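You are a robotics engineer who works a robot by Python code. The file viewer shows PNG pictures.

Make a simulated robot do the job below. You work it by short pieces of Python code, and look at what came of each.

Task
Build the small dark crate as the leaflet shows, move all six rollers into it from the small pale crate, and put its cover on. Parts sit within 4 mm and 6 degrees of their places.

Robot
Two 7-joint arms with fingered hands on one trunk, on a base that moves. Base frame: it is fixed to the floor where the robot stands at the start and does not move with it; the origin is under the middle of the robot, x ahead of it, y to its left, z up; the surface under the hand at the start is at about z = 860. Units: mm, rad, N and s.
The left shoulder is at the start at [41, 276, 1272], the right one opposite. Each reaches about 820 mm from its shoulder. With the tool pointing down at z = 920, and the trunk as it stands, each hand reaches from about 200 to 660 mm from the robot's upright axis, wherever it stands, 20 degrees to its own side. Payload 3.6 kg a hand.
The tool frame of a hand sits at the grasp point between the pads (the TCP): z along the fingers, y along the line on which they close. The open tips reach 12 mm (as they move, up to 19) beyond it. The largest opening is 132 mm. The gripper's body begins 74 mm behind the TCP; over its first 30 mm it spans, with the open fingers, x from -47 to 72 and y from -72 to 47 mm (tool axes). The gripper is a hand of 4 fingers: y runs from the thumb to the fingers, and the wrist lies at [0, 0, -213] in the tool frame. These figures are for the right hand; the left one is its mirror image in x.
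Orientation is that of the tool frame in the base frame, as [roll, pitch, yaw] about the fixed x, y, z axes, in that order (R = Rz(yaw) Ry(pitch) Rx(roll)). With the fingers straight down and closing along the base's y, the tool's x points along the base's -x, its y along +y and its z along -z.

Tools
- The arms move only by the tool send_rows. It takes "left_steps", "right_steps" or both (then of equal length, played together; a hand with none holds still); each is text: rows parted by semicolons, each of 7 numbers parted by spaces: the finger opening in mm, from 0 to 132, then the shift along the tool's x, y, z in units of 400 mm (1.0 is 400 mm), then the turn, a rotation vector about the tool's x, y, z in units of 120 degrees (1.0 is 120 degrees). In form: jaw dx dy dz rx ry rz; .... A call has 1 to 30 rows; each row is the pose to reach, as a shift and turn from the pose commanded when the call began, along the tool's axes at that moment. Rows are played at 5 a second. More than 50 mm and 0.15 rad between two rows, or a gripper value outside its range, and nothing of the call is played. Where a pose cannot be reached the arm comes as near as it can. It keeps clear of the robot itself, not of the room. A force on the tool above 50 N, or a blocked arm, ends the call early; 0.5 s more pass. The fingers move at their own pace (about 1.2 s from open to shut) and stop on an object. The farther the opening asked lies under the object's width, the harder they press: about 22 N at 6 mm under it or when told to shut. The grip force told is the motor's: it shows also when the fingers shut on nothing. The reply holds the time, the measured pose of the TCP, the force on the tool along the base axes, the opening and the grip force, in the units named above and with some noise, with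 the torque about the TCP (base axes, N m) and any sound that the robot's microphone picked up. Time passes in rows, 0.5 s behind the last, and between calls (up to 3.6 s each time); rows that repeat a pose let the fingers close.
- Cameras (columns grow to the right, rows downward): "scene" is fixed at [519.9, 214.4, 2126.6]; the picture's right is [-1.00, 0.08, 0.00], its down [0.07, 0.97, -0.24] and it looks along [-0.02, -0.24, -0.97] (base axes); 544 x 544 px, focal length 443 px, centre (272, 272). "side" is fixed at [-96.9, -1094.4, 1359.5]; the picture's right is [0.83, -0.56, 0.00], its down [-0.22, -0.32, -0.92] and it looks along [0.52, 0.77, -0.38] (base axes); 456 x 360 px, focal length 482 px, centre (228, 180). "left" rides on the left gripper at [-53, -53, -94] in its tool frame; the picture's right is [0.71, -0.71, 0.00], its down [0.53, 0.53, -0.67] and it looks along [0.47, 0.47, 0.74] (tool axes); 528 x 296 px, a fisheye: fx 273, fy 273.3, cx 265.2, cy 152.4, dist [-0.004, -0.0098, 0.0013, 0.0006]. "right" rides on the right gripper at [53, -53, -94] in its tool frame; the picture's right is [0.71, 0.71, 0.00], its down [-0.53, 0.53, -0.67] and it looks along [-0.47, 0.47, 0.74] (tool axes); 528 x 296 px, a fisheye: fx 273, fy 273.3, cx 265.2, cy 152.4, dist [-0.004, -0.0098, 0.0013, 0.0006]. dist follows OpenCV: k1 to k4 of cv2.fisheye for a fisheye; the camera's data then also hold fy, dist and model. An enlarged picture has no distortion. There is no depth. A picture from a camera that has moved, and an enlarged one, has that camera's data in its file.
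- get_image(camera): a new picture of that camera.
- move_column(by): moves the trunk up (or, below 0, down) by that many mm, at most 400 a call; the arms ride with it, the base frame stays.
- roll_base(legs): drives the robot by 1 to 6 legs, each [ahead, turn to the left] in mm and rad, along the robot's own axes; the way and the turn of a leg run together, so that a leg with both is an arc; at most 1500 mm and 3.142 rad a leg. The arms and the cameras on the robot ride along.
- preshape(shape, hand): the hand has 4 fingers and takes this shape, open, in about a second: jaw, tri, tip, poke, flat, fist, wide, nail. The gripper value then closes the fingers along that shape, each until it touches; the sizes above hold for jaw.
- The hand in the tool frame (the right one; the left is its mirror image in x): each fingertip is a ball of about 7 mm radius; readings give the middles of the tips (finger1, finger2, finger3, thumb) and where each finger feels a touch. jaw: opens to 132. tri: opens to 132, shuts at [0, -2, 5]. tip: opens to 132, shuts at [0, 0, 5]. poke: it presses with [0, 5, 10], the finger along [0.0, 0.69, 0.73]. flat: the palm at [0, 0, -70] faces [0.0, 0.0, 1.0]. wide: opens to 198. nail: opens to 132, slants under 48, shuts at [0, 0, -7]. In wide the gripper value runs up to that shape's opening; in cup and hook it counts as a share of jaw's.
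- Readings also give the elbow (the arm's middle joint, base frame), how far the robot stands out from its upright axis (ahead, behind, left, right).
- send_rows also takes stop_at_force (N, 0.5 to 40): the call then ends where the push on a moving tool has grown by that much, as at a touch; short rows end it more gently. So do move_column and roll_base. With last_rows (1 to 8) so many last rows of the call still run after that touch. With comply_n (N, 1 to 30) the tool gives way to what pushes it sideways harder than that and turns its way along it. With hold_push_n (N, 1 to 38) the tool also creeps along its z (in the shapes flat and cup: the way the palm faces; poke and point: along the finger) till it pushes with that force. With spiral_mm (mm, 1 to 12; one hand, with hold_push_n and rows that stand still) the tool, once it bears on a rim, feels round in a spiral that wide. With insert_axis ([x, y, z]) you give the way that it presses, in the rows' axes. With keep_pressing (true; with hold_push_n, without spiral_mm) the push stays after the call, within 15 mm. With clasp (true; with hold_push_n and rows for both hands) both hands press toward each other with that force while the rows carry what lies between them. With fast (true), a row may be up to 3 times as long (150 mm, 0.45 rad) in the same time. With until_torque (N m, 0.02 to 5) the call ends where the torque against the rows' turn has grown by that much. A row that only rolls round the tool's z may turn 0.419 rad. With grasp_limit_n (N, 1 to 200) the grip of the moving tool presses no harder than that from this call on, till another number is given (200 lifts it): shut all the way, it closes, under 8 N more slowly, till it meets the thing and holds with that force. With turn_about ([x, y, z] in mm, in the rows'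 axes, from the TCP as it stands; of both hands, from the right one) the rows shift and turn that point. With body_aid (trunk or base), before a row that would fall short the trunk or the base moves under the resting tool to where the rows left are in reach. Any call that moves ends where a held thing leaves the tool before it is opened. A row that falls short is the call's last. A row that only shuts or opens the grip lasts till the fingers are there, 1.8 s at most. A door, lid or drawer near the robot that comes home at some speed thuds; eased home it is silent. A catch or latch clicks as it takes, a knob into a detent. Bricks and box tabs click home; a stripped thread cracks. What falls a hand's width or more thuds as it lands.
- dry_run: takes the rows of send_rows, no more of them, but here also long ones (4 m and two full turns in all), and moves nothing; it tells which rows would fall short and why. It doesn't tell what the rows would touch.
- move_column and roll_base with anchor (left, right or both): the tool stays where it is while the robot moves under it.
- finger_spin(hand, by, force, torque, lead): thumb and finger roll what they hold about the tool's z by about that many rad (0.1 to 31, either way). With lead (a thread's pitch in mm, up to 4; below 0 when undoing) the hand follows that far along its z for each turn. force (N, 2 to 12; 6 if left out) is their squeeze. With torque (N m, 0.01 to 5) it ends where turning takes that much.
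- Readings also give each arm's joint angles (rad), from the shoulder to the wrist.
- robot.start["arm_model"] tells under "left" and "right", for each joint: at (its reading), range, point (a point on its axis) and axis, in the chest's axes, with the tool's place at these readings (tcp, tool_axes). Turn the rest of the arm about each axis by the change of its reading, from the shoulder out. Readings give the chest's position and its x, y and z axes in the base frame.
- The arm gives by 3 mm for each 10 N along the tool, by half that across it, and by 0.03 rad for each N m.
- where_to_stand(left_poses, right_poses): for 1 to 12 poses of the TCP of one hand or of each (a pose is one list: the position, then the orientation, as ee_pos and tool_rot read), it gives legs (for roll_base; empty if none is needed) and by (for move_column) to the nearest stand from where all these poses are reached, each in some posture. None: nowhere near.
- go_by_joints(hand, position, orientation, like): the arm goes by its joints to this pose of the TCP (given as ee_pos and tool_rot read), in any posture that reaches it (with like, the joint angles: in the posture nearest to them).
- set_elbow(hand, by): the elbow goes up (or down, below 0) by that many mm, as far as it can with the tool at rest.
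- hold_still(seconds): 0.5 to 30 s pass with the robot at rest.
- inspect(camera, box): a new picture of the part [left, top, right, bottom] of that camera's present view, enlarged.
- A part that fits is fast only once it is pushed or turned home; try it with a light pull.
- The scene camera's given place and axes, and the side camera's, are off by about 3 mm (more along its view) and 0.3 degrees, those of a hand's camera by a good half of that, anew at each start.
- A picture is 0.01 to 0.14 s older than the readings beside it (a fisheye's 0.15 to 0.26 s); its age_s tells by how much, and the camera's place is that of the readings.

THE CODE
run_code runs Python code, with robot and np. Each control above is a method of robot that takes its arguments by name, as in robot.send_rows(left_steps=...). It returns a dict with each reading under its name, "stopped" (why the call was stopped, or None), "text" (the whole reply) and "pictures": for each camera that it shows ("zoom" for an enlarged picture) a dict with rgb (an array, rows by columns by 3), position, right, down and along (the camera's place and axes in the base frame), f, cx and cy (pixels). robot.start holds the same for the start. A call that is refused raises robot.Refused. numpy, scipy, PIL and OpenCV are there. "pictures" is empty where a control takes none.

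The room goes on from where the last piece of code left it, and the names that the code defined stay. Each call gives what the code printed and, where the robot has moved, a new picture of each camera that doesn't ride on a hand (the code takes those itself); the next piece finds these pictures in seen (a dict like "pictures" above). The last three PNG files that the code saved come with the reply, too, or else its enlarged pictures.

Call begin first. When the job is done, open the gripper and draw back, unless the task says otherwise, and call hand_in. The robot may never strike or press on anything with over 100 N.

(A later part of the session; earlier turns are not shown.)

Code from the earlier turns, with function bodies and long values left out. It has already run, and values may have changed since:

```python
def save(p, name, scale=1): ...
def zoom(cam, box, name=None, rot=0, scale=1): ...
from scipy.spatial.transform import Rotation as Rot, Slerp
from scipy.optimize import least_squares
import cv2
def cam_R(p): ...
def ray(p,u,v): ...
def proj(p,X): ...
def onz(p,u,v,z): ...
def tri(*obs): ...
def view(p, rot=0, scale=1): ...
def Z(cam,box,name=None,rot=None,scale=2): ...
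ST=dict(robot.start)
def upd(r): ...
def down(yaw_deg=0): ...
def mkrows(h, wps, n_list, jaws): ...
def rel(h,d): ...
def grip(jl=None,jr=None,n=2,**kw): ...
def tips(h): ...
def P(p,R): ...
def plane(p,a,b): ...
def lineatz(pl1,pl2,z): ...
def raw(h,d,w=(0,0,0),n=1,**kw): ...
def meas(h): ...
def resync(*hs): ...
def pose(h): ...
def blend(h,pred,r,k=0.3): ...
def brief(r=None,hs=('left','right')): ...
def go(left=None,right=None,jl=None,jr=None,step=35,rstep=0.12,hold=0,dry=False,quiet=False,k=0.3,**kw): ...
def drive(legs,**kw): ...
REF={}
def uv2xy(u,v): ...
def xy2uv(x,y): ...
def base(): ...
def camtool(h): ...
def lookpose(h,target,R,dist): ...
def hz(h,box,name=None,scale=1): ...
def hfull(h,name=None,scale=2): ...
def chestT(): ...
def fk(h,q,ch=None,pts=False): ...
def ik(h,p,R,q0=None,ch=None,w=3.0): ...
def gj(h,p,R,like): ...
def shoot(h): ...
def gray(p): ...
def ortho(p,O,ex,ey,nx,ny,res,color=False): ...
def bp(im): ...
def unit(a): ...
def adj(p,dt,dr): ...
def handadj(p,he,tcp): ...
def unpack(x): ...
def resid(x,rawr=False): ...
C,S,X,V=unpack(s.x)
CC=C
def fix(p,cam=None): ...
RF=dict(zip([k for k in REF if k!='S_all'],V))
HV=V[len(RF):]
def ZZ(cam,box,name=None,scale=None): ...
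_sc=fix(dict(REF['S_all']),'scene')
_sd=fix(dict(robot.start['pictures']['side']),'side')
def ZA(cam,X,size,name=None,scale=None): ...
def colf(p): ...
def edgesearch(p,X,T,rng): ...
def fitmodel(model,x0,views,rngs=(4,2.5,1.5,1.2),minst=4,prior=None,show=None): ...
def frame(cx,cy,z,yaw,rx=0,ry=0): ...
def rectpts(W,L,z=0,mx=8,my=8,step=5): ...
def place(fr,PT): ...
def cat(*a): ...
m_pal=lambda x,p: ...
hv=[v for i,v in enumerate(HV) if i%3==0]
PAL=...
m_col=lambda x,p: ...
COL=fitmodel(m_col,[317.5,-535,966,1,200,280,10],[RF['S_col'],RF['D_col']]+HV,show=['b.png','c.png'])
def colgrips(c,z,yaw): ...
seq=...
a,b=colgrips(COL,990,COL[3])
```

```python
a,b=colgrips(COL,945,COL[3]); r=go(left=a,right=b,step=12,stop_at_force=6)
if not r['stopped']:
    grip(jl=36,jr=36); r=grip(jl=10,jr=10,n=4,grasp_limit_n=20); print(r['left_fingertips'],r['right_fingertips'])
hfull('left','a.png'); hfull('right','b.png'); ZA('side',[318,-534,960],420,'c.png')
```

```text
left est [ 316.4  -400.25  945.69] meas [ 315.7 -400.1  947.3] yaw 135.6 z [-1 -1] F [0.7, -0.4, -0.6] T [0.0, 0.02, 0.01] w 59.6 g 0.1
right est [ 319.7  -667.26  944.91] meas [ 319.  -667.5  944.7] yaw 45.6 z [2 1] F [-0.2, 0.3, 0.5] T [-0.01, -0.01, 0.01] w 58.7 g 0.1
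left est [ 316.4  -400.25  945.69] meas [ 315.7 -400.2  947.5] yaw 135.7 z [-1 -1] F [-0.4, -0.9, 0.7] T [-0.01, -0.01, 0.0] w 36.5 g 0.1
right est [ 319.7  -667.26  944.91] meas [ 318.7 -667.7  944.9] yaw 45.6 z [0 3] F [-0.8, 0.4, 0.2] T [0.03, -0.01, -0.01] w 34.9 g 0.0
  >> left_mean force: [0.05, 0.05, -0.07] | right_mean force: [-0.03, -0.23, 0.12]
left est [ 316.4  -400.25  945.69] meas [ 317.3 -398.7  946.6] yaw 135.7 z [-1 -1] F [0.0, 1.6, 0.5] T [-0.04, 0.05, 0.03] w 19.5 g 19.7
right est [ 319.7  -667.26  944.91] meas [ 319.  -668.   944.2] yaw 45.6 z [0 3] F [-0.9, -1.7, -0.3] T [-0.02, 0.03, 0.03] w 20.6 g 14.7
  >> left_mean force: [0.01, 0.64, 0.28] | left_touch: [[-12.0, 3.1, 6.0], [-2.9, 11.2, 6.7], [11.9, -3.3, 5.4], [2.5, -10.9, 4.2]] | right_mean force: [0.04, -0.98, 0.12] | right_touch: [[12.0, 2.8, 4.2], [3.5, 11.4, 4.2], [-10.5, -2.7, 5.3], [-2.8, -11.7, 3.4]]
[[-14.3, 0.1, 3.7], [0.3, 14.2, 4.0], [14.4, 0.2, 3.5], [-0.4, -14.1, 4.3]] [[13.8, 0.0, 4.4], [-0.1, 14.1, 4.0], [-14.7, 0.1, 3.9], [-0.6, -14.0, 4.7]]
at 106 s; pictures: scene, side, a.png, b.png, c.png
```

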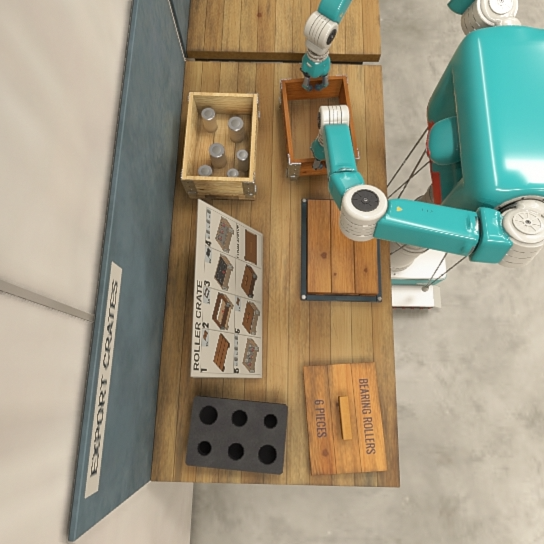

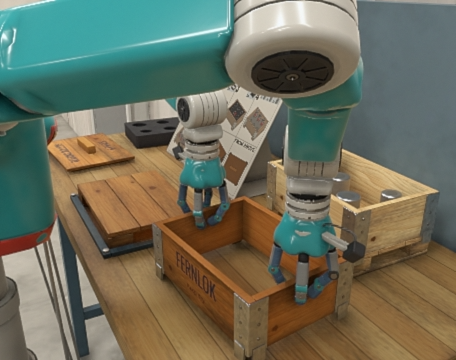

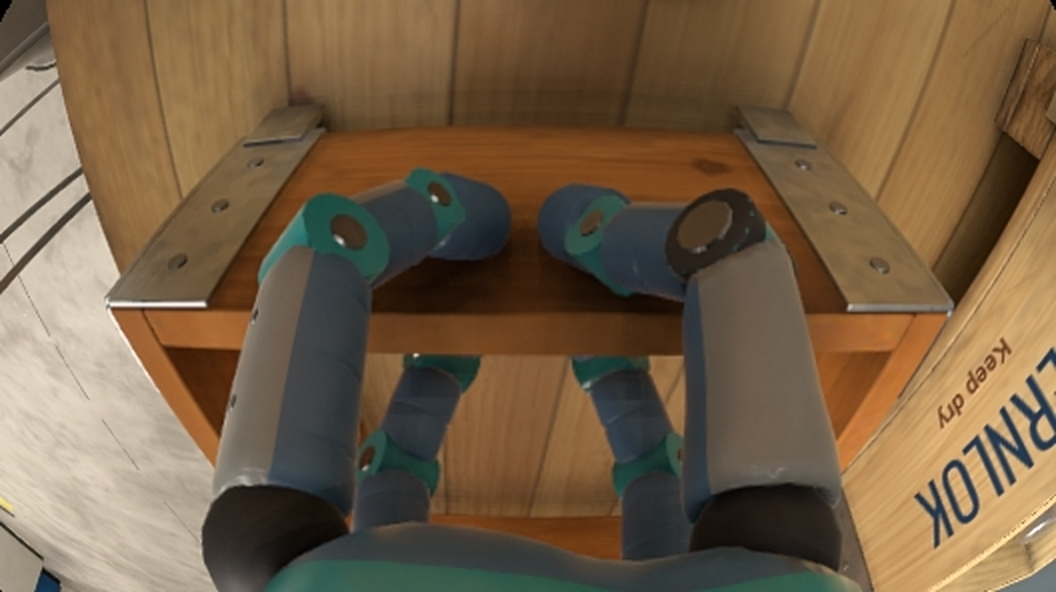

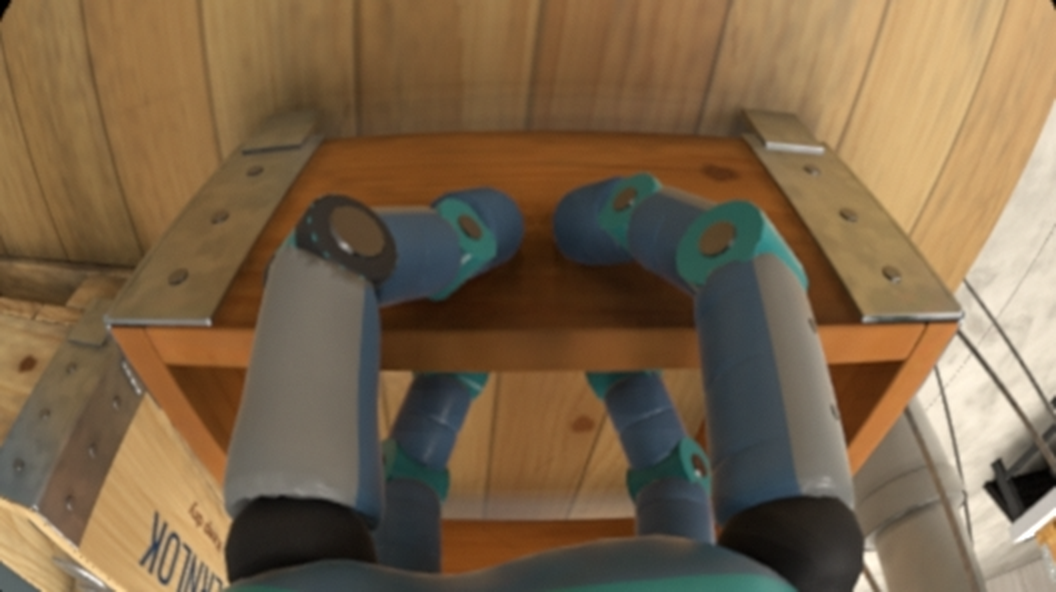

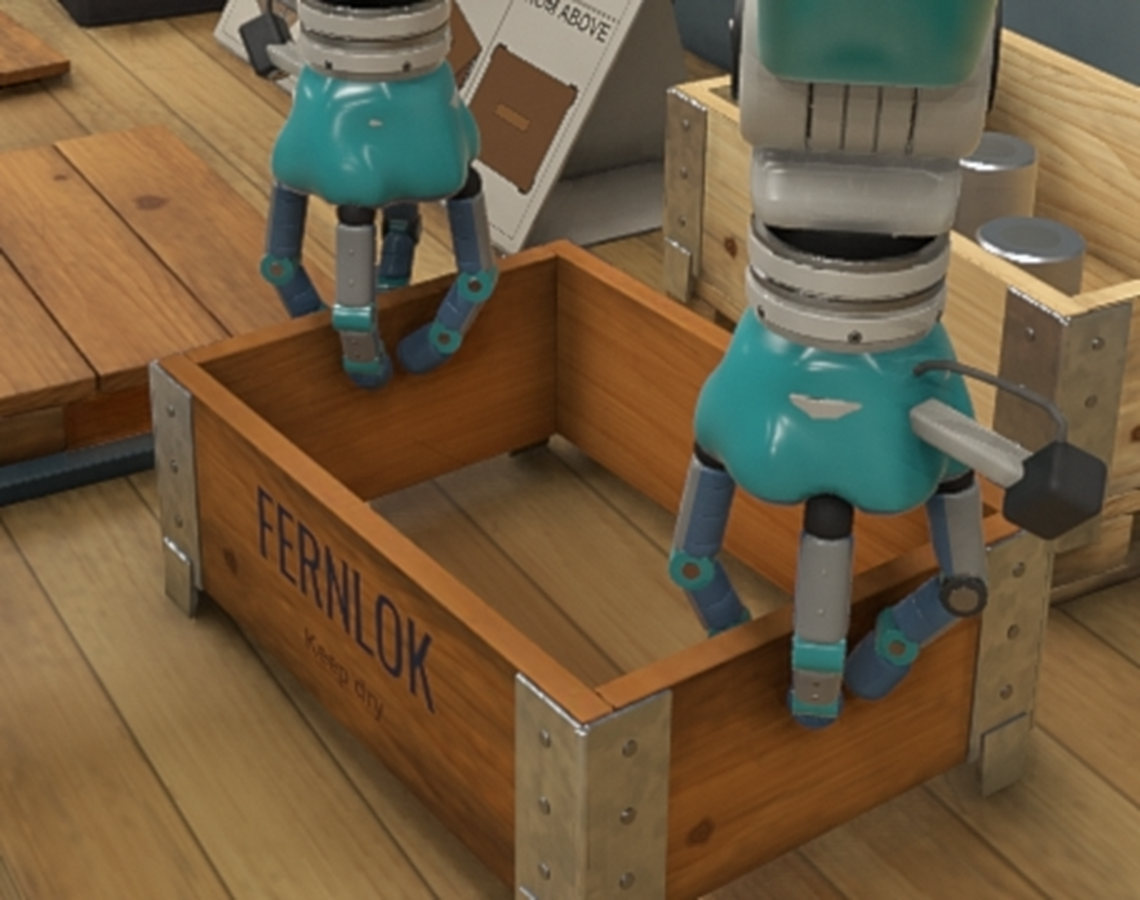

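```python
def both(d=(0,0,0),dyaw=0,about=None,rv=None,**kw):
    (pl,Rl),(pr,Rr)=pose('left'),pose('right'); c=(pl+pr)/2 if about is None else np.array(about)
    R=Rot.from_euler('z',np.radians(dyaw)) if rv is None else Rot.from_rotvec(rv)
    kw.setdefault('k',0.0)
    return go(left=(c+R.apply(pl-c)+d,R*Rl),right=(c+R.apply(pr-c)+d,R*Rr),**kw)
r=both((0,0,12),step=4,hold=3)
if not r['stopped']: r=both((0,0,60),step=12,hold=3)
s1=ZA('scene',[318,-534,1000],400,'a.png'); d1=ZA('side',[318,-534,1000],420,'b.png')
```

```text
left est [ 316.4  -400.25  957.69] meas [ 318.9 -401.2  957.1] yaw 135.5 z [-1 -3] F [-0.1, 1.8, -2.7] T [-0.09, -0.01, -0.02] w 19.5 g 20.1
right est [ 319.7  -667.26  956.91] meas [ 320.6 -667.4  958.1] yaw 45.6 z [0 3] F [1.4, -2.4, -3.1] T [0.01, 0.01, 0.01] w 20.6 g 20.1
  >> left_mean force: [0.21, 2.05, -2.81] | left_touch: [[-12.4, 3.6, 5.9], [-3.1, 10.8, 6.7], [12.2, -3.1, 6.8], [3.0, -11.7, 3.9]] | right_mean force: [0.28, -1.71, -3.73] | right_touch: [[12.0, 2.4, 6.0], [3.4, 11.2, 6.4], [-11.5, -2.6, 6.4], [-2.5, -11.4, 3.7]]
left est [ 316.4  -400.25 1017.69] meas [ 318.7 -399.2 1016.1] yaw 135.5 z [1 1] F [-0.7, 4.4, -2.6] T [-0.03, -0.03, -0.05] w 19.4 g 19.4
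right est [ 319.7  -667.26 1016.91] meas [ 320.5 -665.7 1015.5] yaw 45.6 z [2 1] F [0.5, -4.7, -4.1] T [-0.01, 0.01, -0.01] w 20.6 g 20.2
  >> left_mean force: [-0.27, 4.94, -3.0] | left_touch: [[-11.9, 3.5, 6.5], [-2.5, 10.9, 6.1], [10.5, -2.8, 6.3], [1.8, -11.4, 3.8]] | right_mean force: [0.11, -4.49, -3.65] | right_touch: [[12.3, 2.6, 7.2], [3.7, 11.7, 6.3], [-11.1, -2.8, 6.1], [-3.8, -10.4, 4.1]]
at 109 s; pictures: scene, side, a.png, b.png
```

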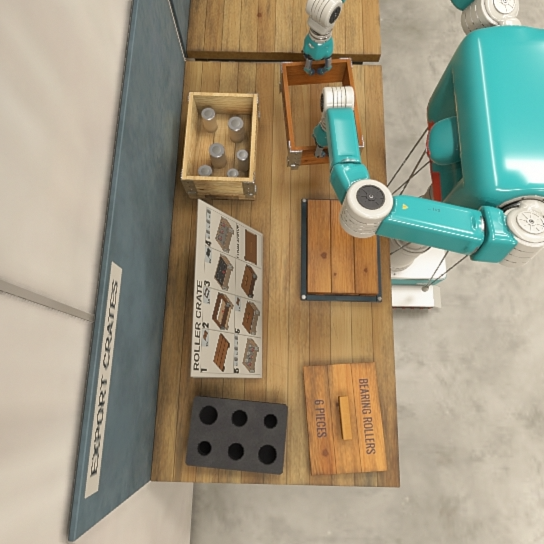

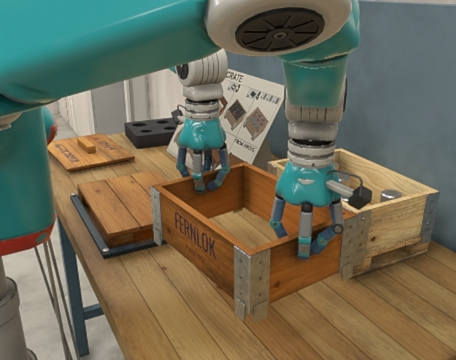

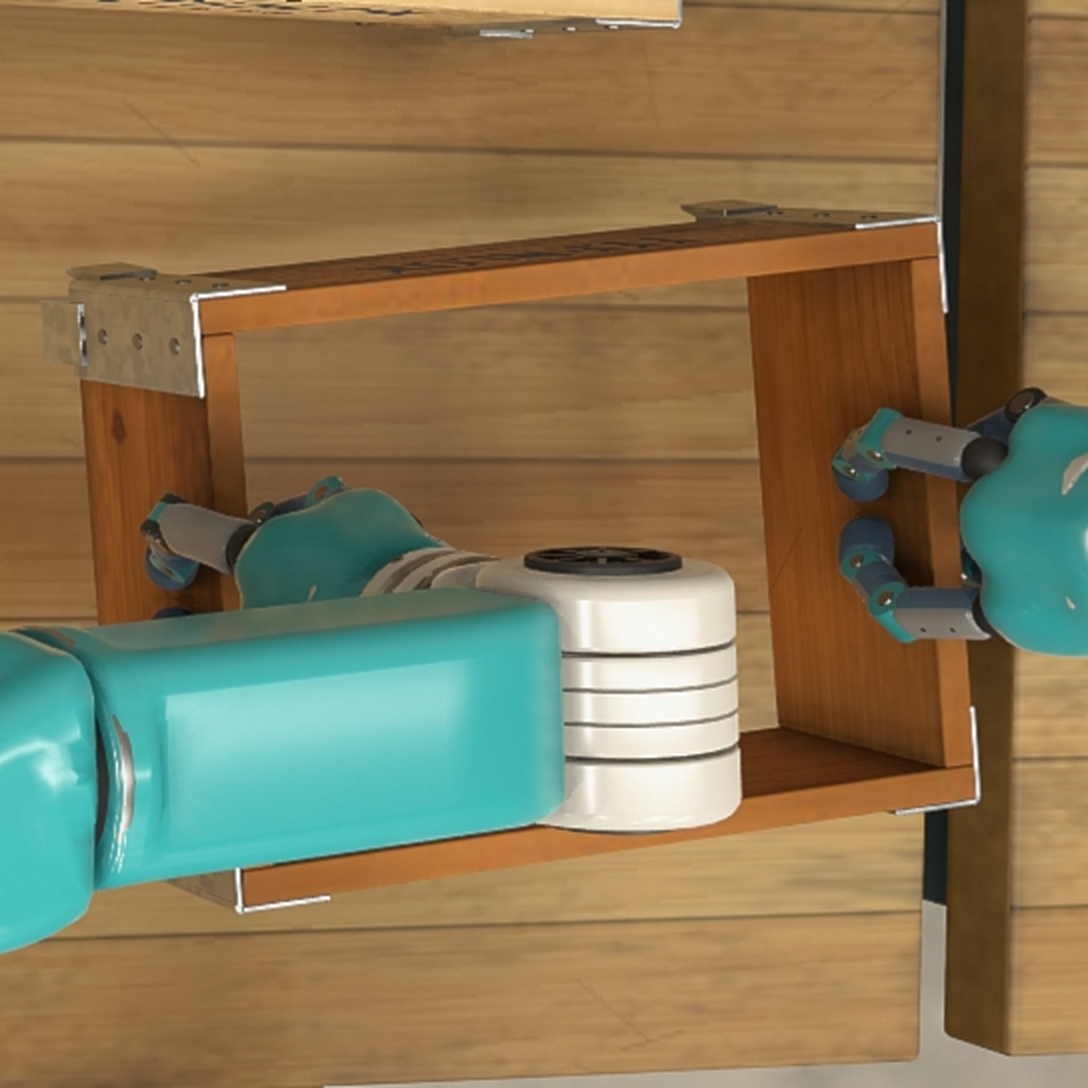

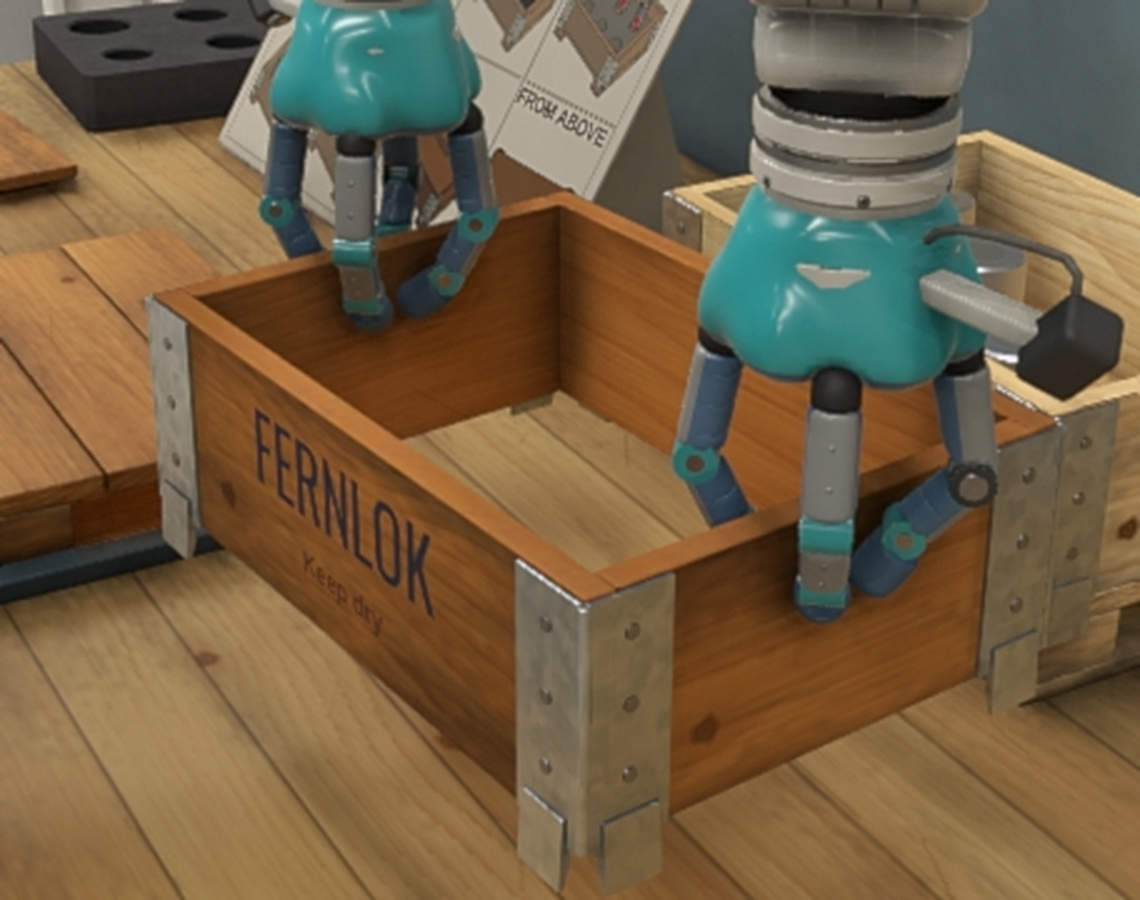

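```python
m_col6=lambda x,p: place(frame(*x),cat(rectpts(COL[4],COL[5],mx=35,my=35),rectpts(COL[4]-2*COL[6],COL[5]-2*COL[6])))
c1=fitmodel(m_col6,[319,-533.7,1035,0.7,0,0],[s1,d1])
d=np.array([PAL[0]-c1[0],PAL[1]-c1[1],0])
r=both(d,dyaw=PAL[3]-c1[3],about=c1[:3],step=18,hold=3)
s1=ZA('scene',[284,-154,990],400); d1=ZA('side',[284,-154,980],420)
c2=fitmodel(m_col6,[PAL[0],PAL[1],c1[2],PAL[3],c1[4],c1[5]],[s1,d1],show=['a.png','b.png'])
print(PAL,ST['left_joint angles'],ST['right_joint angles'])
```

```text
fit [ 319.5  -531.69 1038.25    0.52   -0.68   -0.37] n 419 med 0.16 inl 0.93
left est [ 295.49  -23.36 1017.69] meas [ 295.8  -22.8 1017.6] yaw 129.5 z [-2 -2] F [0.9, 3.3, -3.2] T [-0.04, 0.05, -0.07] w 19.4 g 20.1
right est [ 269.71 -289.13 1016.91] meas [ 269.9 -288.7 1016.5] yaw 39.6 z [-3 -4] F [0.0, -2.3, -3.5] T [0.05, -0.01, 0.04] w 20.7 g 20.0
  >> left_mean force: [0.26, 2.8, -3.72] | left_touch: [[-11.7, 2.9, 6.4], [-3.7, 11.4, 7.1], [10.5, -3.1, 6.8], [1.6, -11.0, 4.4]] | right_mean force: [-0.35, -2.83, -3.2] | right_touch: [[11.9, 3.0, 7.1], [2.8, 11.0, 6.9], [-11.3, -2.6, 7.4], [-1.9, -11.3, 3.7]]
fit [ 282.7  -155.5  1038.48   -5.56   -0.43   -0.2 ] n 416 med 0.12 inl 0.93
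[ 284.27 -154.35  906.37   -5.73  198.07  277.94] [1.33, 1.447, -1.477, 2.29, -1.6, 1.264, 1.901] [1.911, 0.272, -1.744, 1.698, -1.285, 1.061, 2.461]
at 115 s; pictures: scene, side, a.png, b.png
```

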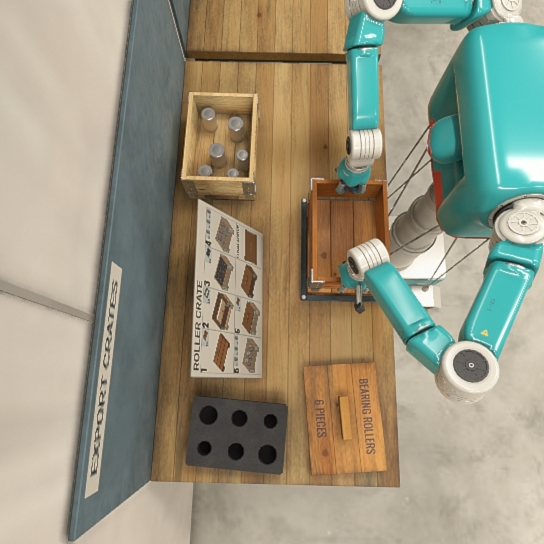

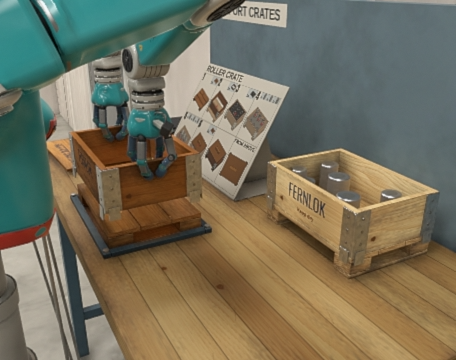

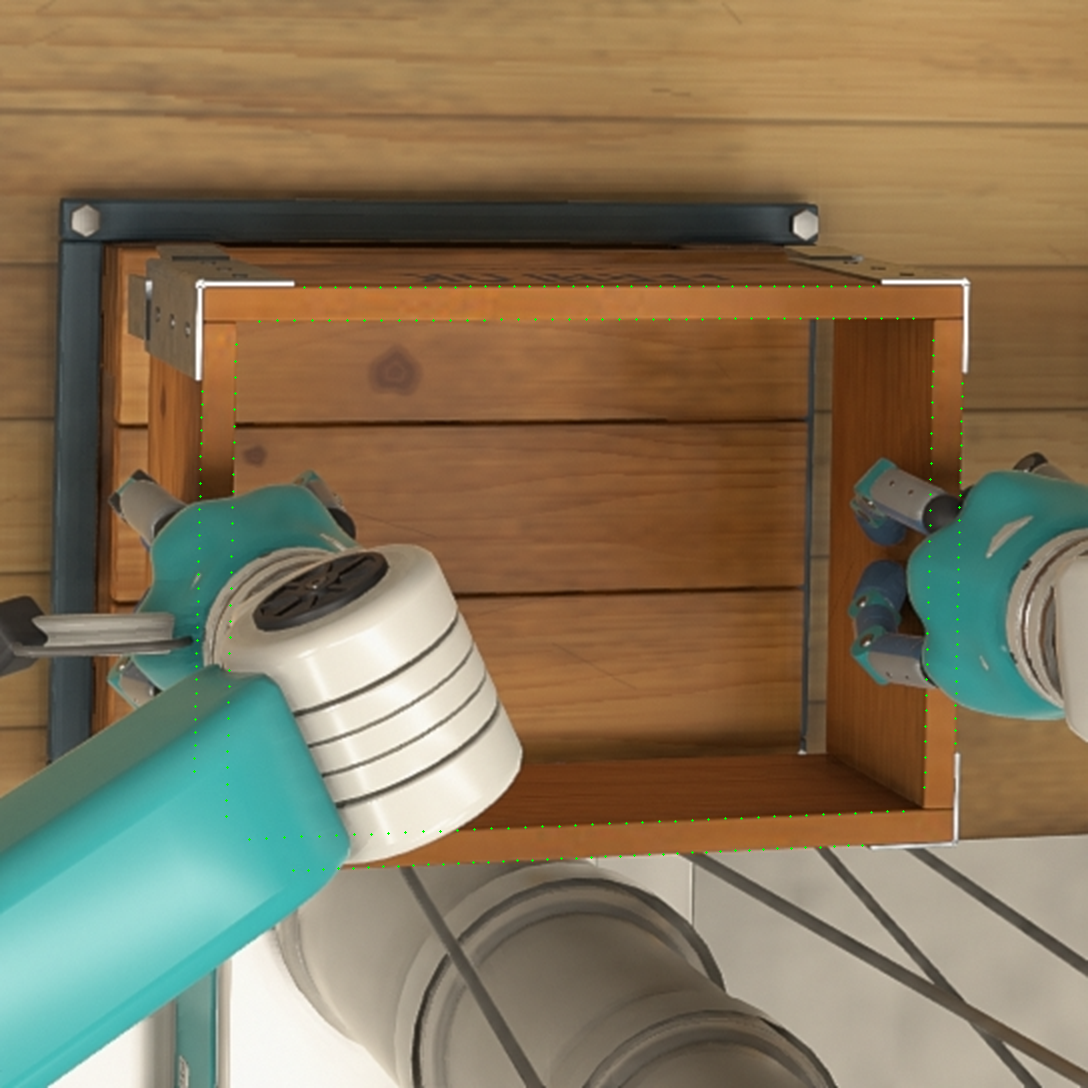

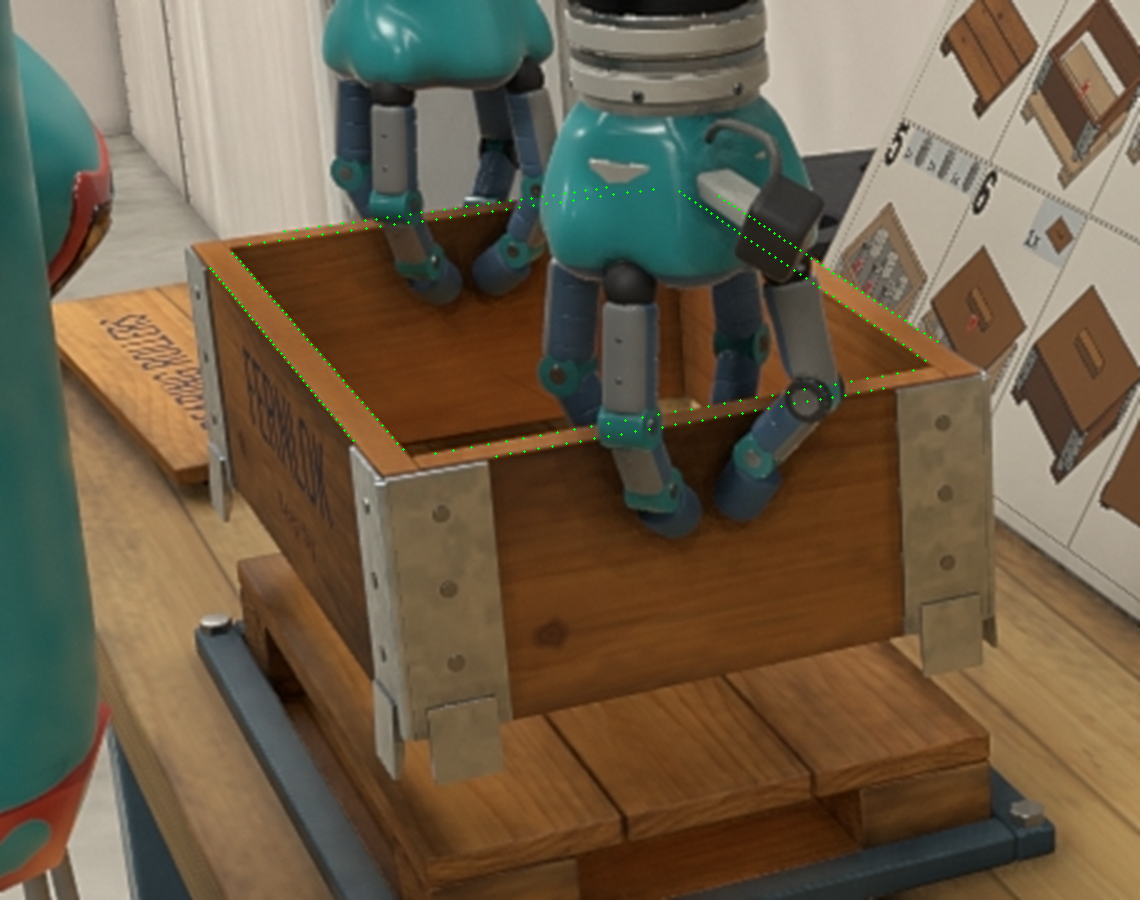

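```python
def corr_col(c,ztop,**kw):
    p0,R0=frame(*c); p1,R1=frame(PAL[0],PAL[1],ztop,PAL[3])
    return both(p1-p0,about=p0,rv=(R1*R0.inv()).as_rotvec(),**kw)
def meas_col(z,show=None):
    s1=ZA('scene',[284,-154,z-30],360); d1=ZA('side',[284,-154,z-50],380)
    c=fitmodel(m_col6,[PAL[0],PAL[1],z,PAL[3],0,0],[s1,d1],show=show)
    p,R=frame(*c); print('bottom off',p+R.apply([0,0,-103])-PAL[:3],'yaw off',c[3]-PAL[3]); return c
r=corr_col(c2,1015,step=6,hold=3)
c3=meas_col(1015,[None,'c.png'])
hz('left',[110,0,420,160],'a.png',2); hz('right',[110,0,420,160],'b.png',2)
```

```text
left est [297.39 -22.08 995.21] meas [297.  -21.2 994.8] yaw 129.5 z [-4  4] F [0.6, 2.3, -2.6] T [-0.1, -0.02, -0.08] w 19.4 g 20.1
right est [ 270.81 -287.77  992.42] meas [ 271.6 -287.1  993. ] yaw 39.3 z [-4  5] F [-0.5, -2.6, -3.3] T [0.04, -0.02, 0.1] w 20.7 g 20.3
  >> left_mean force: [0.54, 1.97, -3.24] | left_touch: [[-12.2, 2.6, 7.3], [-2.6, 11.0, 7.6], [11.1, -2.9, 6.9], [2.0, -10.0, 3.8]] | right_mean force: [-0.24, -1.99, -3.14] | right_touch: [[12.0, 3.3, 7.6], [3.0, 11.1, 6.2], [-10.7, -1.8, 7.8], [-2.0, -11.2, 4.2]]
fit [ 284.18 -154.18 1015.48   -5.67   -0.14   -0.02] n 432 med 0.11 inl 0.92
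bottom off [-0.07 -0.09  6.11] yaw off 0.06023986822368155
at 117 s; pictures: scene, side, c.png, a.png, b.png
```

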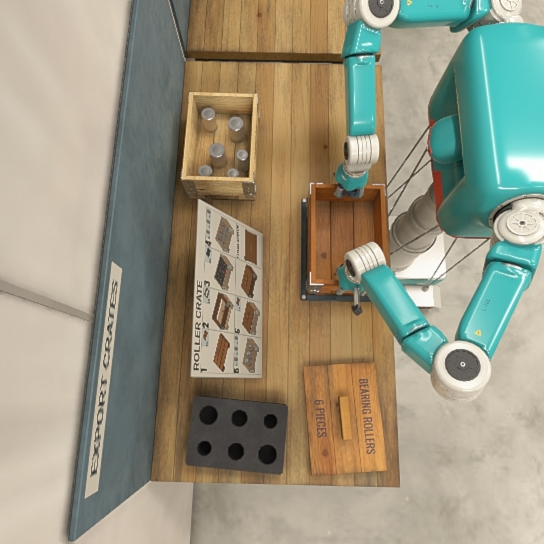

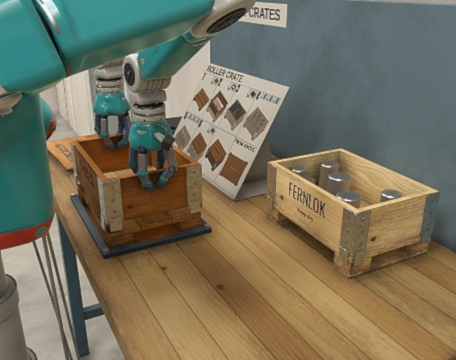

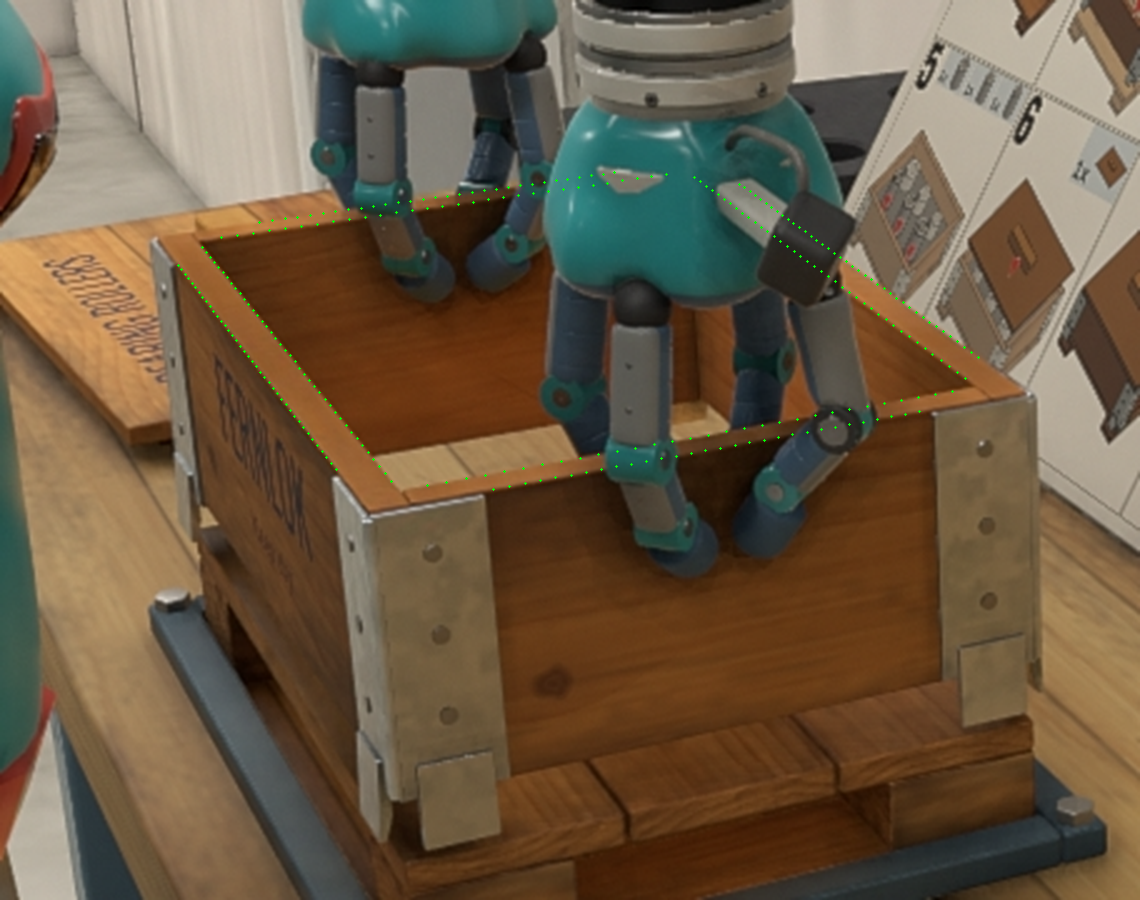

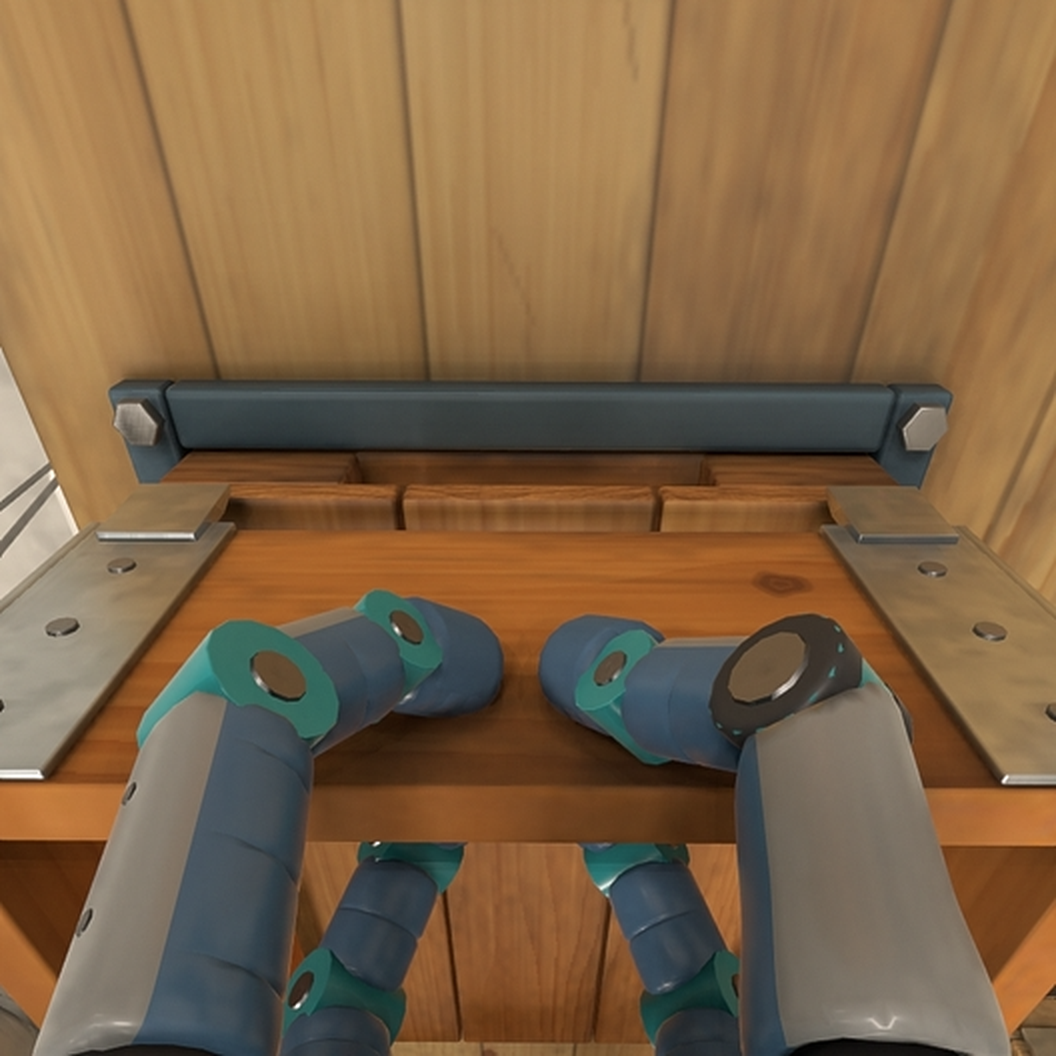

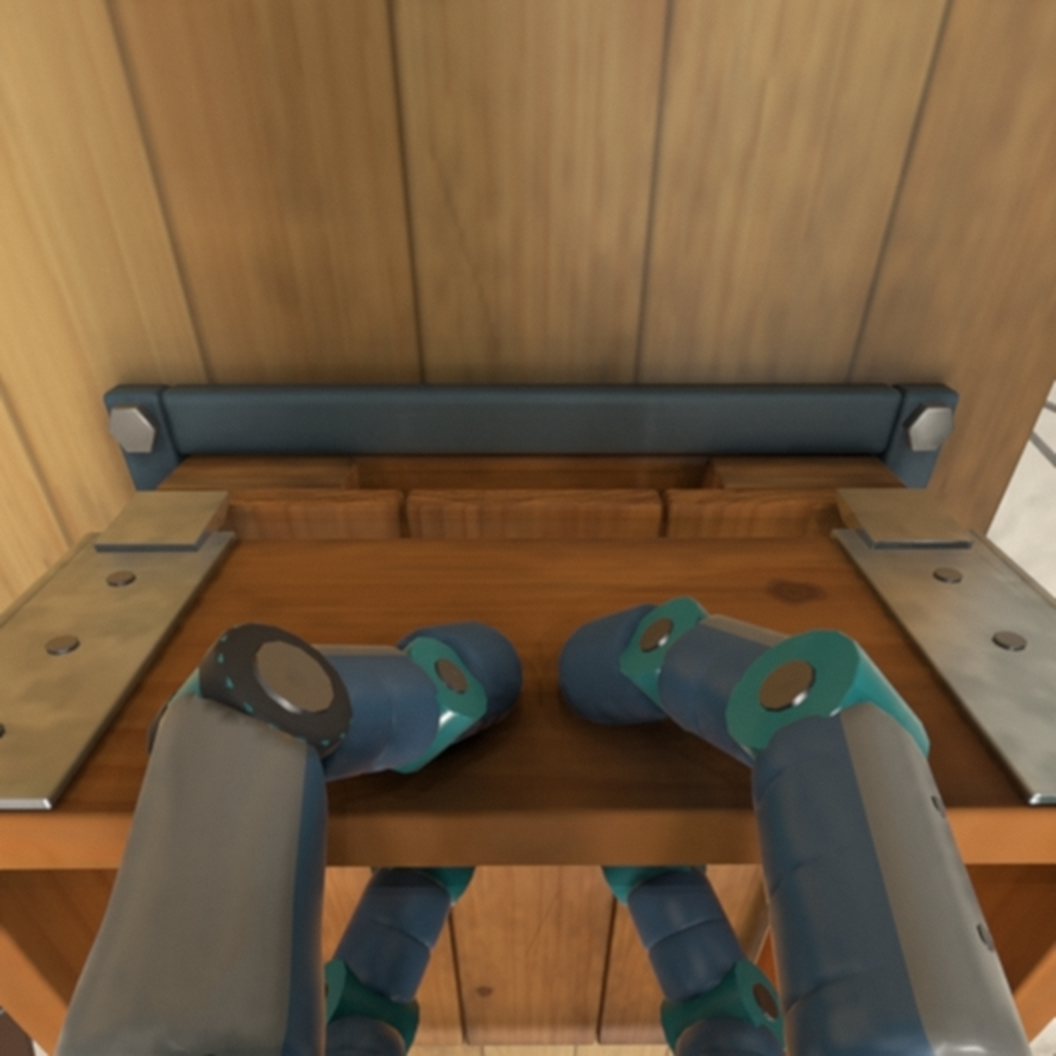

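```python
r=both((0,0,-24),step=1.5,stop_at_force=4)
r=upd(robot.hold_still(seconds=0.6)); brief(r)
c4=meas_col(meas('left')[0][2]+21,['a.png','b.png'])
```

```text
left est [298.5 -21.  974.9] meas [298.5 -21.  974.9] yaw 129.4 z [-4  4] F [-0.2, 0.1, 0.5] T [-0.04, 0.0, -0.1] w 19.4 g 20.0
right est [ 271.  -288.4  973.2] meas [ 271.  -288.4  973.2] yaw 39.3 z [-3  6] F [0.1, -2.5, -4.1] T [0.02, 0.01, 0.03] w 20.7 g 20.0
STOPPED: stopped in row 14 (left hand): the force on the tool changed by as much as was asked; the commanded pose now lies on the row's line, as far along as the tool got
  >> left_touch: [[-12.0, 3.8, 6.9], [-2.5, 11.2, 7.0], [12.1, -2.1, 7.2], [2.3, -11.9, 4.1]] | right_touch: [[12.0, 2.8, 6.6], [3.0, 11.6, 7.9], [-10.9, -2.8, 6.8], [-1.5, -10.5, 4.3]] | stopped in row 14 (left hand): the force on the tool changed by as much as was asked; the commanded pose now lies on the row's line, as far along as the tool got
left est [298.5 -21.  974.9] meas [298.5 -21.  974.8] yaw 129.4 z [-4  4] F [1.1, 0.4, -0.6] T [-0.1, 0.03, -0.11] w 19.8 g 19.7
right est [ 271.  -288.4  973.2] meas [ 271.  -288.4  973.4] yaw 39.3 z [-3  6] F [-1.4, -1.9, -3.2] T [0.01, -0.01, 0.03] w 20.7 g 19.8
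  >> left_mean force: [-0.25, 0.54, -0.06] | left_touch: [[-11.6, 2.7, 8.0], [-2.9, 10.9, 7.0], [11.6, -3.1, 7.5], [2.2, -11.7, 3.9]] | right_mean force: [0.04, -1.61, -3.22] | right_touch: [[11.9, 3.9, 7.3], [3.3, 11.7, 7.1], [-11.6, -3.2, 6.9], [-1.6, -10.4, 4.0]]
fit [ 284.82 -155.13  996.37   -5.81   -0.07    0.04] n 424 med 0.11 inl 0.94
bottom off [  0.47  -0.91 -13.  ] yaw off -0.07968507299103322
at 121 s; pictures: scene, side, a.png, b.png
```

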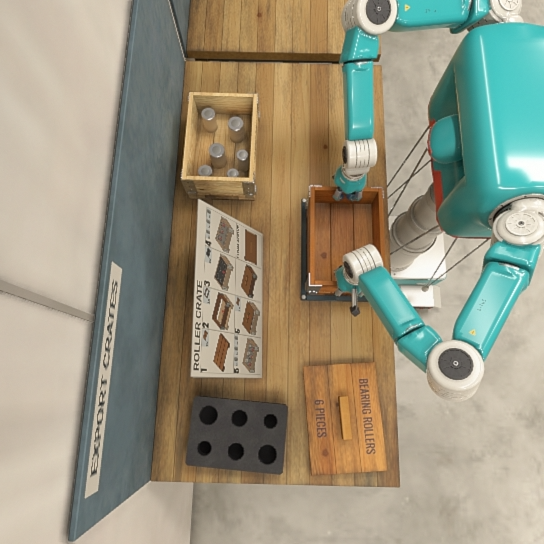

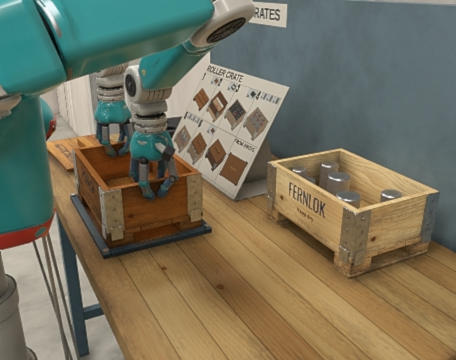

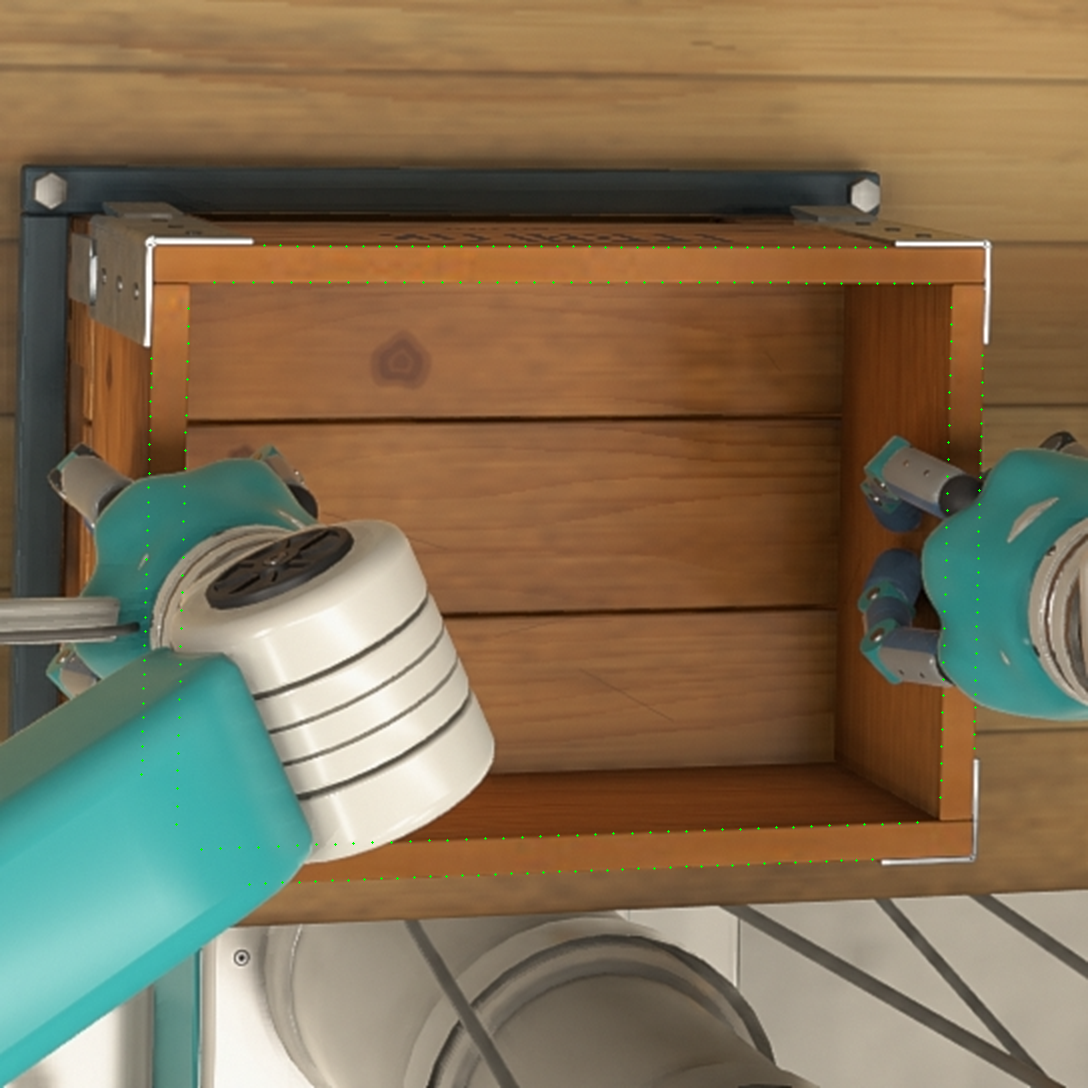

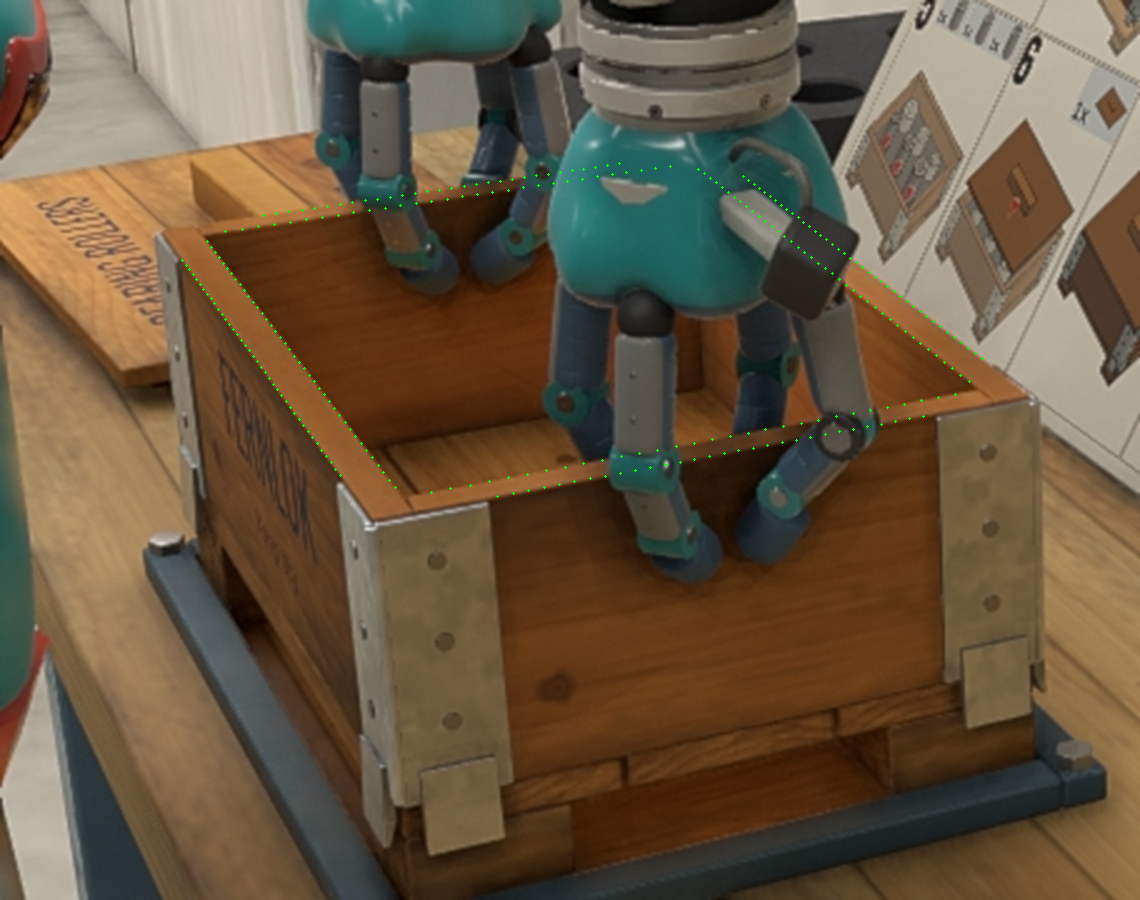

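```python
go(left=rel('left',(0,0.3,-0.2)),right=rel('right',(0,0.3,-1.2)),hold=3,k=0)
grip(jl=55,jr=55,n=3)
go(left=rel('left',(0,0,70)),right=rel('right',(0,0,70)),step=15)
go(left=([300,100,1150],down(90)),right=([300,-520,1150],down(110)))
s1=ZA('scene',[284,-154,966],360); d1=ZA('side',[284,-154,946],380)
CR=fitmodel(m_col6,c4,[s1,d1],show=['a.png','b.png']); print(PAL)
```

```text
left est [298.5 -20.7 974.7] meas [298.5 -20.8 974.8] yaw 129.4 z [-4  4] F [0.8, 2.0, -0.1] T [-0.05, 0.01, -0.09] w 19.9 g 19.8
right est [ 271.  -288.1  972. ] meas [ 271.1 -288.2  973.1] yaw 39.3 z [-3  6] F [-0.1, -2.7, -1.3] T [0.02, -0.03, 0.06] w 20.7 g 19.5
  >> left_mean force: [-0.1, 1.15, -0.74] | left_touch: [[-12.0, 3.4, 7.0], [-3.4, 10.7, 7.1], [12.8, -3.0, 7.0], [2.0, -10.8, 3.3]] | right_mean force: [-0.45, -3.03, -1.72] | right_touch: [[12.3, 3.2, 7.2], [3.6, 10.9, 7.1], [-10.8, -2.5, 7.5], [-2.1, -11.0, 4.1]]
left est [298.5 -20.7 974.7] meas [298.2 -20.9 974.5] yaw 129.5 z [-4  4] F [0.4, 0.4, 0.4] T [0.02, 0.03, 0.01] w 55.3 g 0.1
right est [ 271.  -288.1  972. ] meas [ 269.7 -287.6  972.2] yaw 39.1 z [-6  5] F [-1.1, -0.6, -1.4] T [0.02, 0.02, 0.01] w 54.8 g 0.0
  >> left_mean force: [-0.01, 0.4, 0.0] | right_mean force: [-0.17, -1.01, 0.16]
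left est [ 298.32  -20.64 1044.79] meas [ 297.9  -20.5 1045. ] yaw 129.5 z [-4  4] F [0.1, -0.5, -0.4] T [0.02, -0.01, 0.01] w 55.3 g 0.0
right est [ 270.76 -288.07 1042.21] meas [ 270.2 -288.  1042.7] yaw 39.2 z [-1  5] F [0.3, 0.0, 0.9] T [0.0, 0.01, -0.01] w 54.8 g 0.1
left est [ 299.43   99.82 1150.99] meas [ 298.1   99.4 1153.3] yaw 90.1 z [2 3] F [-0.2, -0.6, 0.2] T [0.01, -0.02, -0.01] w 55.3 g 0.1
right est [ 299.82 -519.46 1150.09] meas [ 299.4 -518.2 1150.3] yaw 110.2 z [-1  6] F [0.3, 0.4, 0.4] T [0.01, 0.06, -0.02] w 55.0 g 0.1
fit [ 284.86 -155.05  996.23   -5.77    0.      0.04] n 556 med 0.12 inl 0.98
[ 284.27 -154.35  906.37   -5.73  198.07  277.94]
at 128 s; pictures: scene, side, a.png, b.png
```

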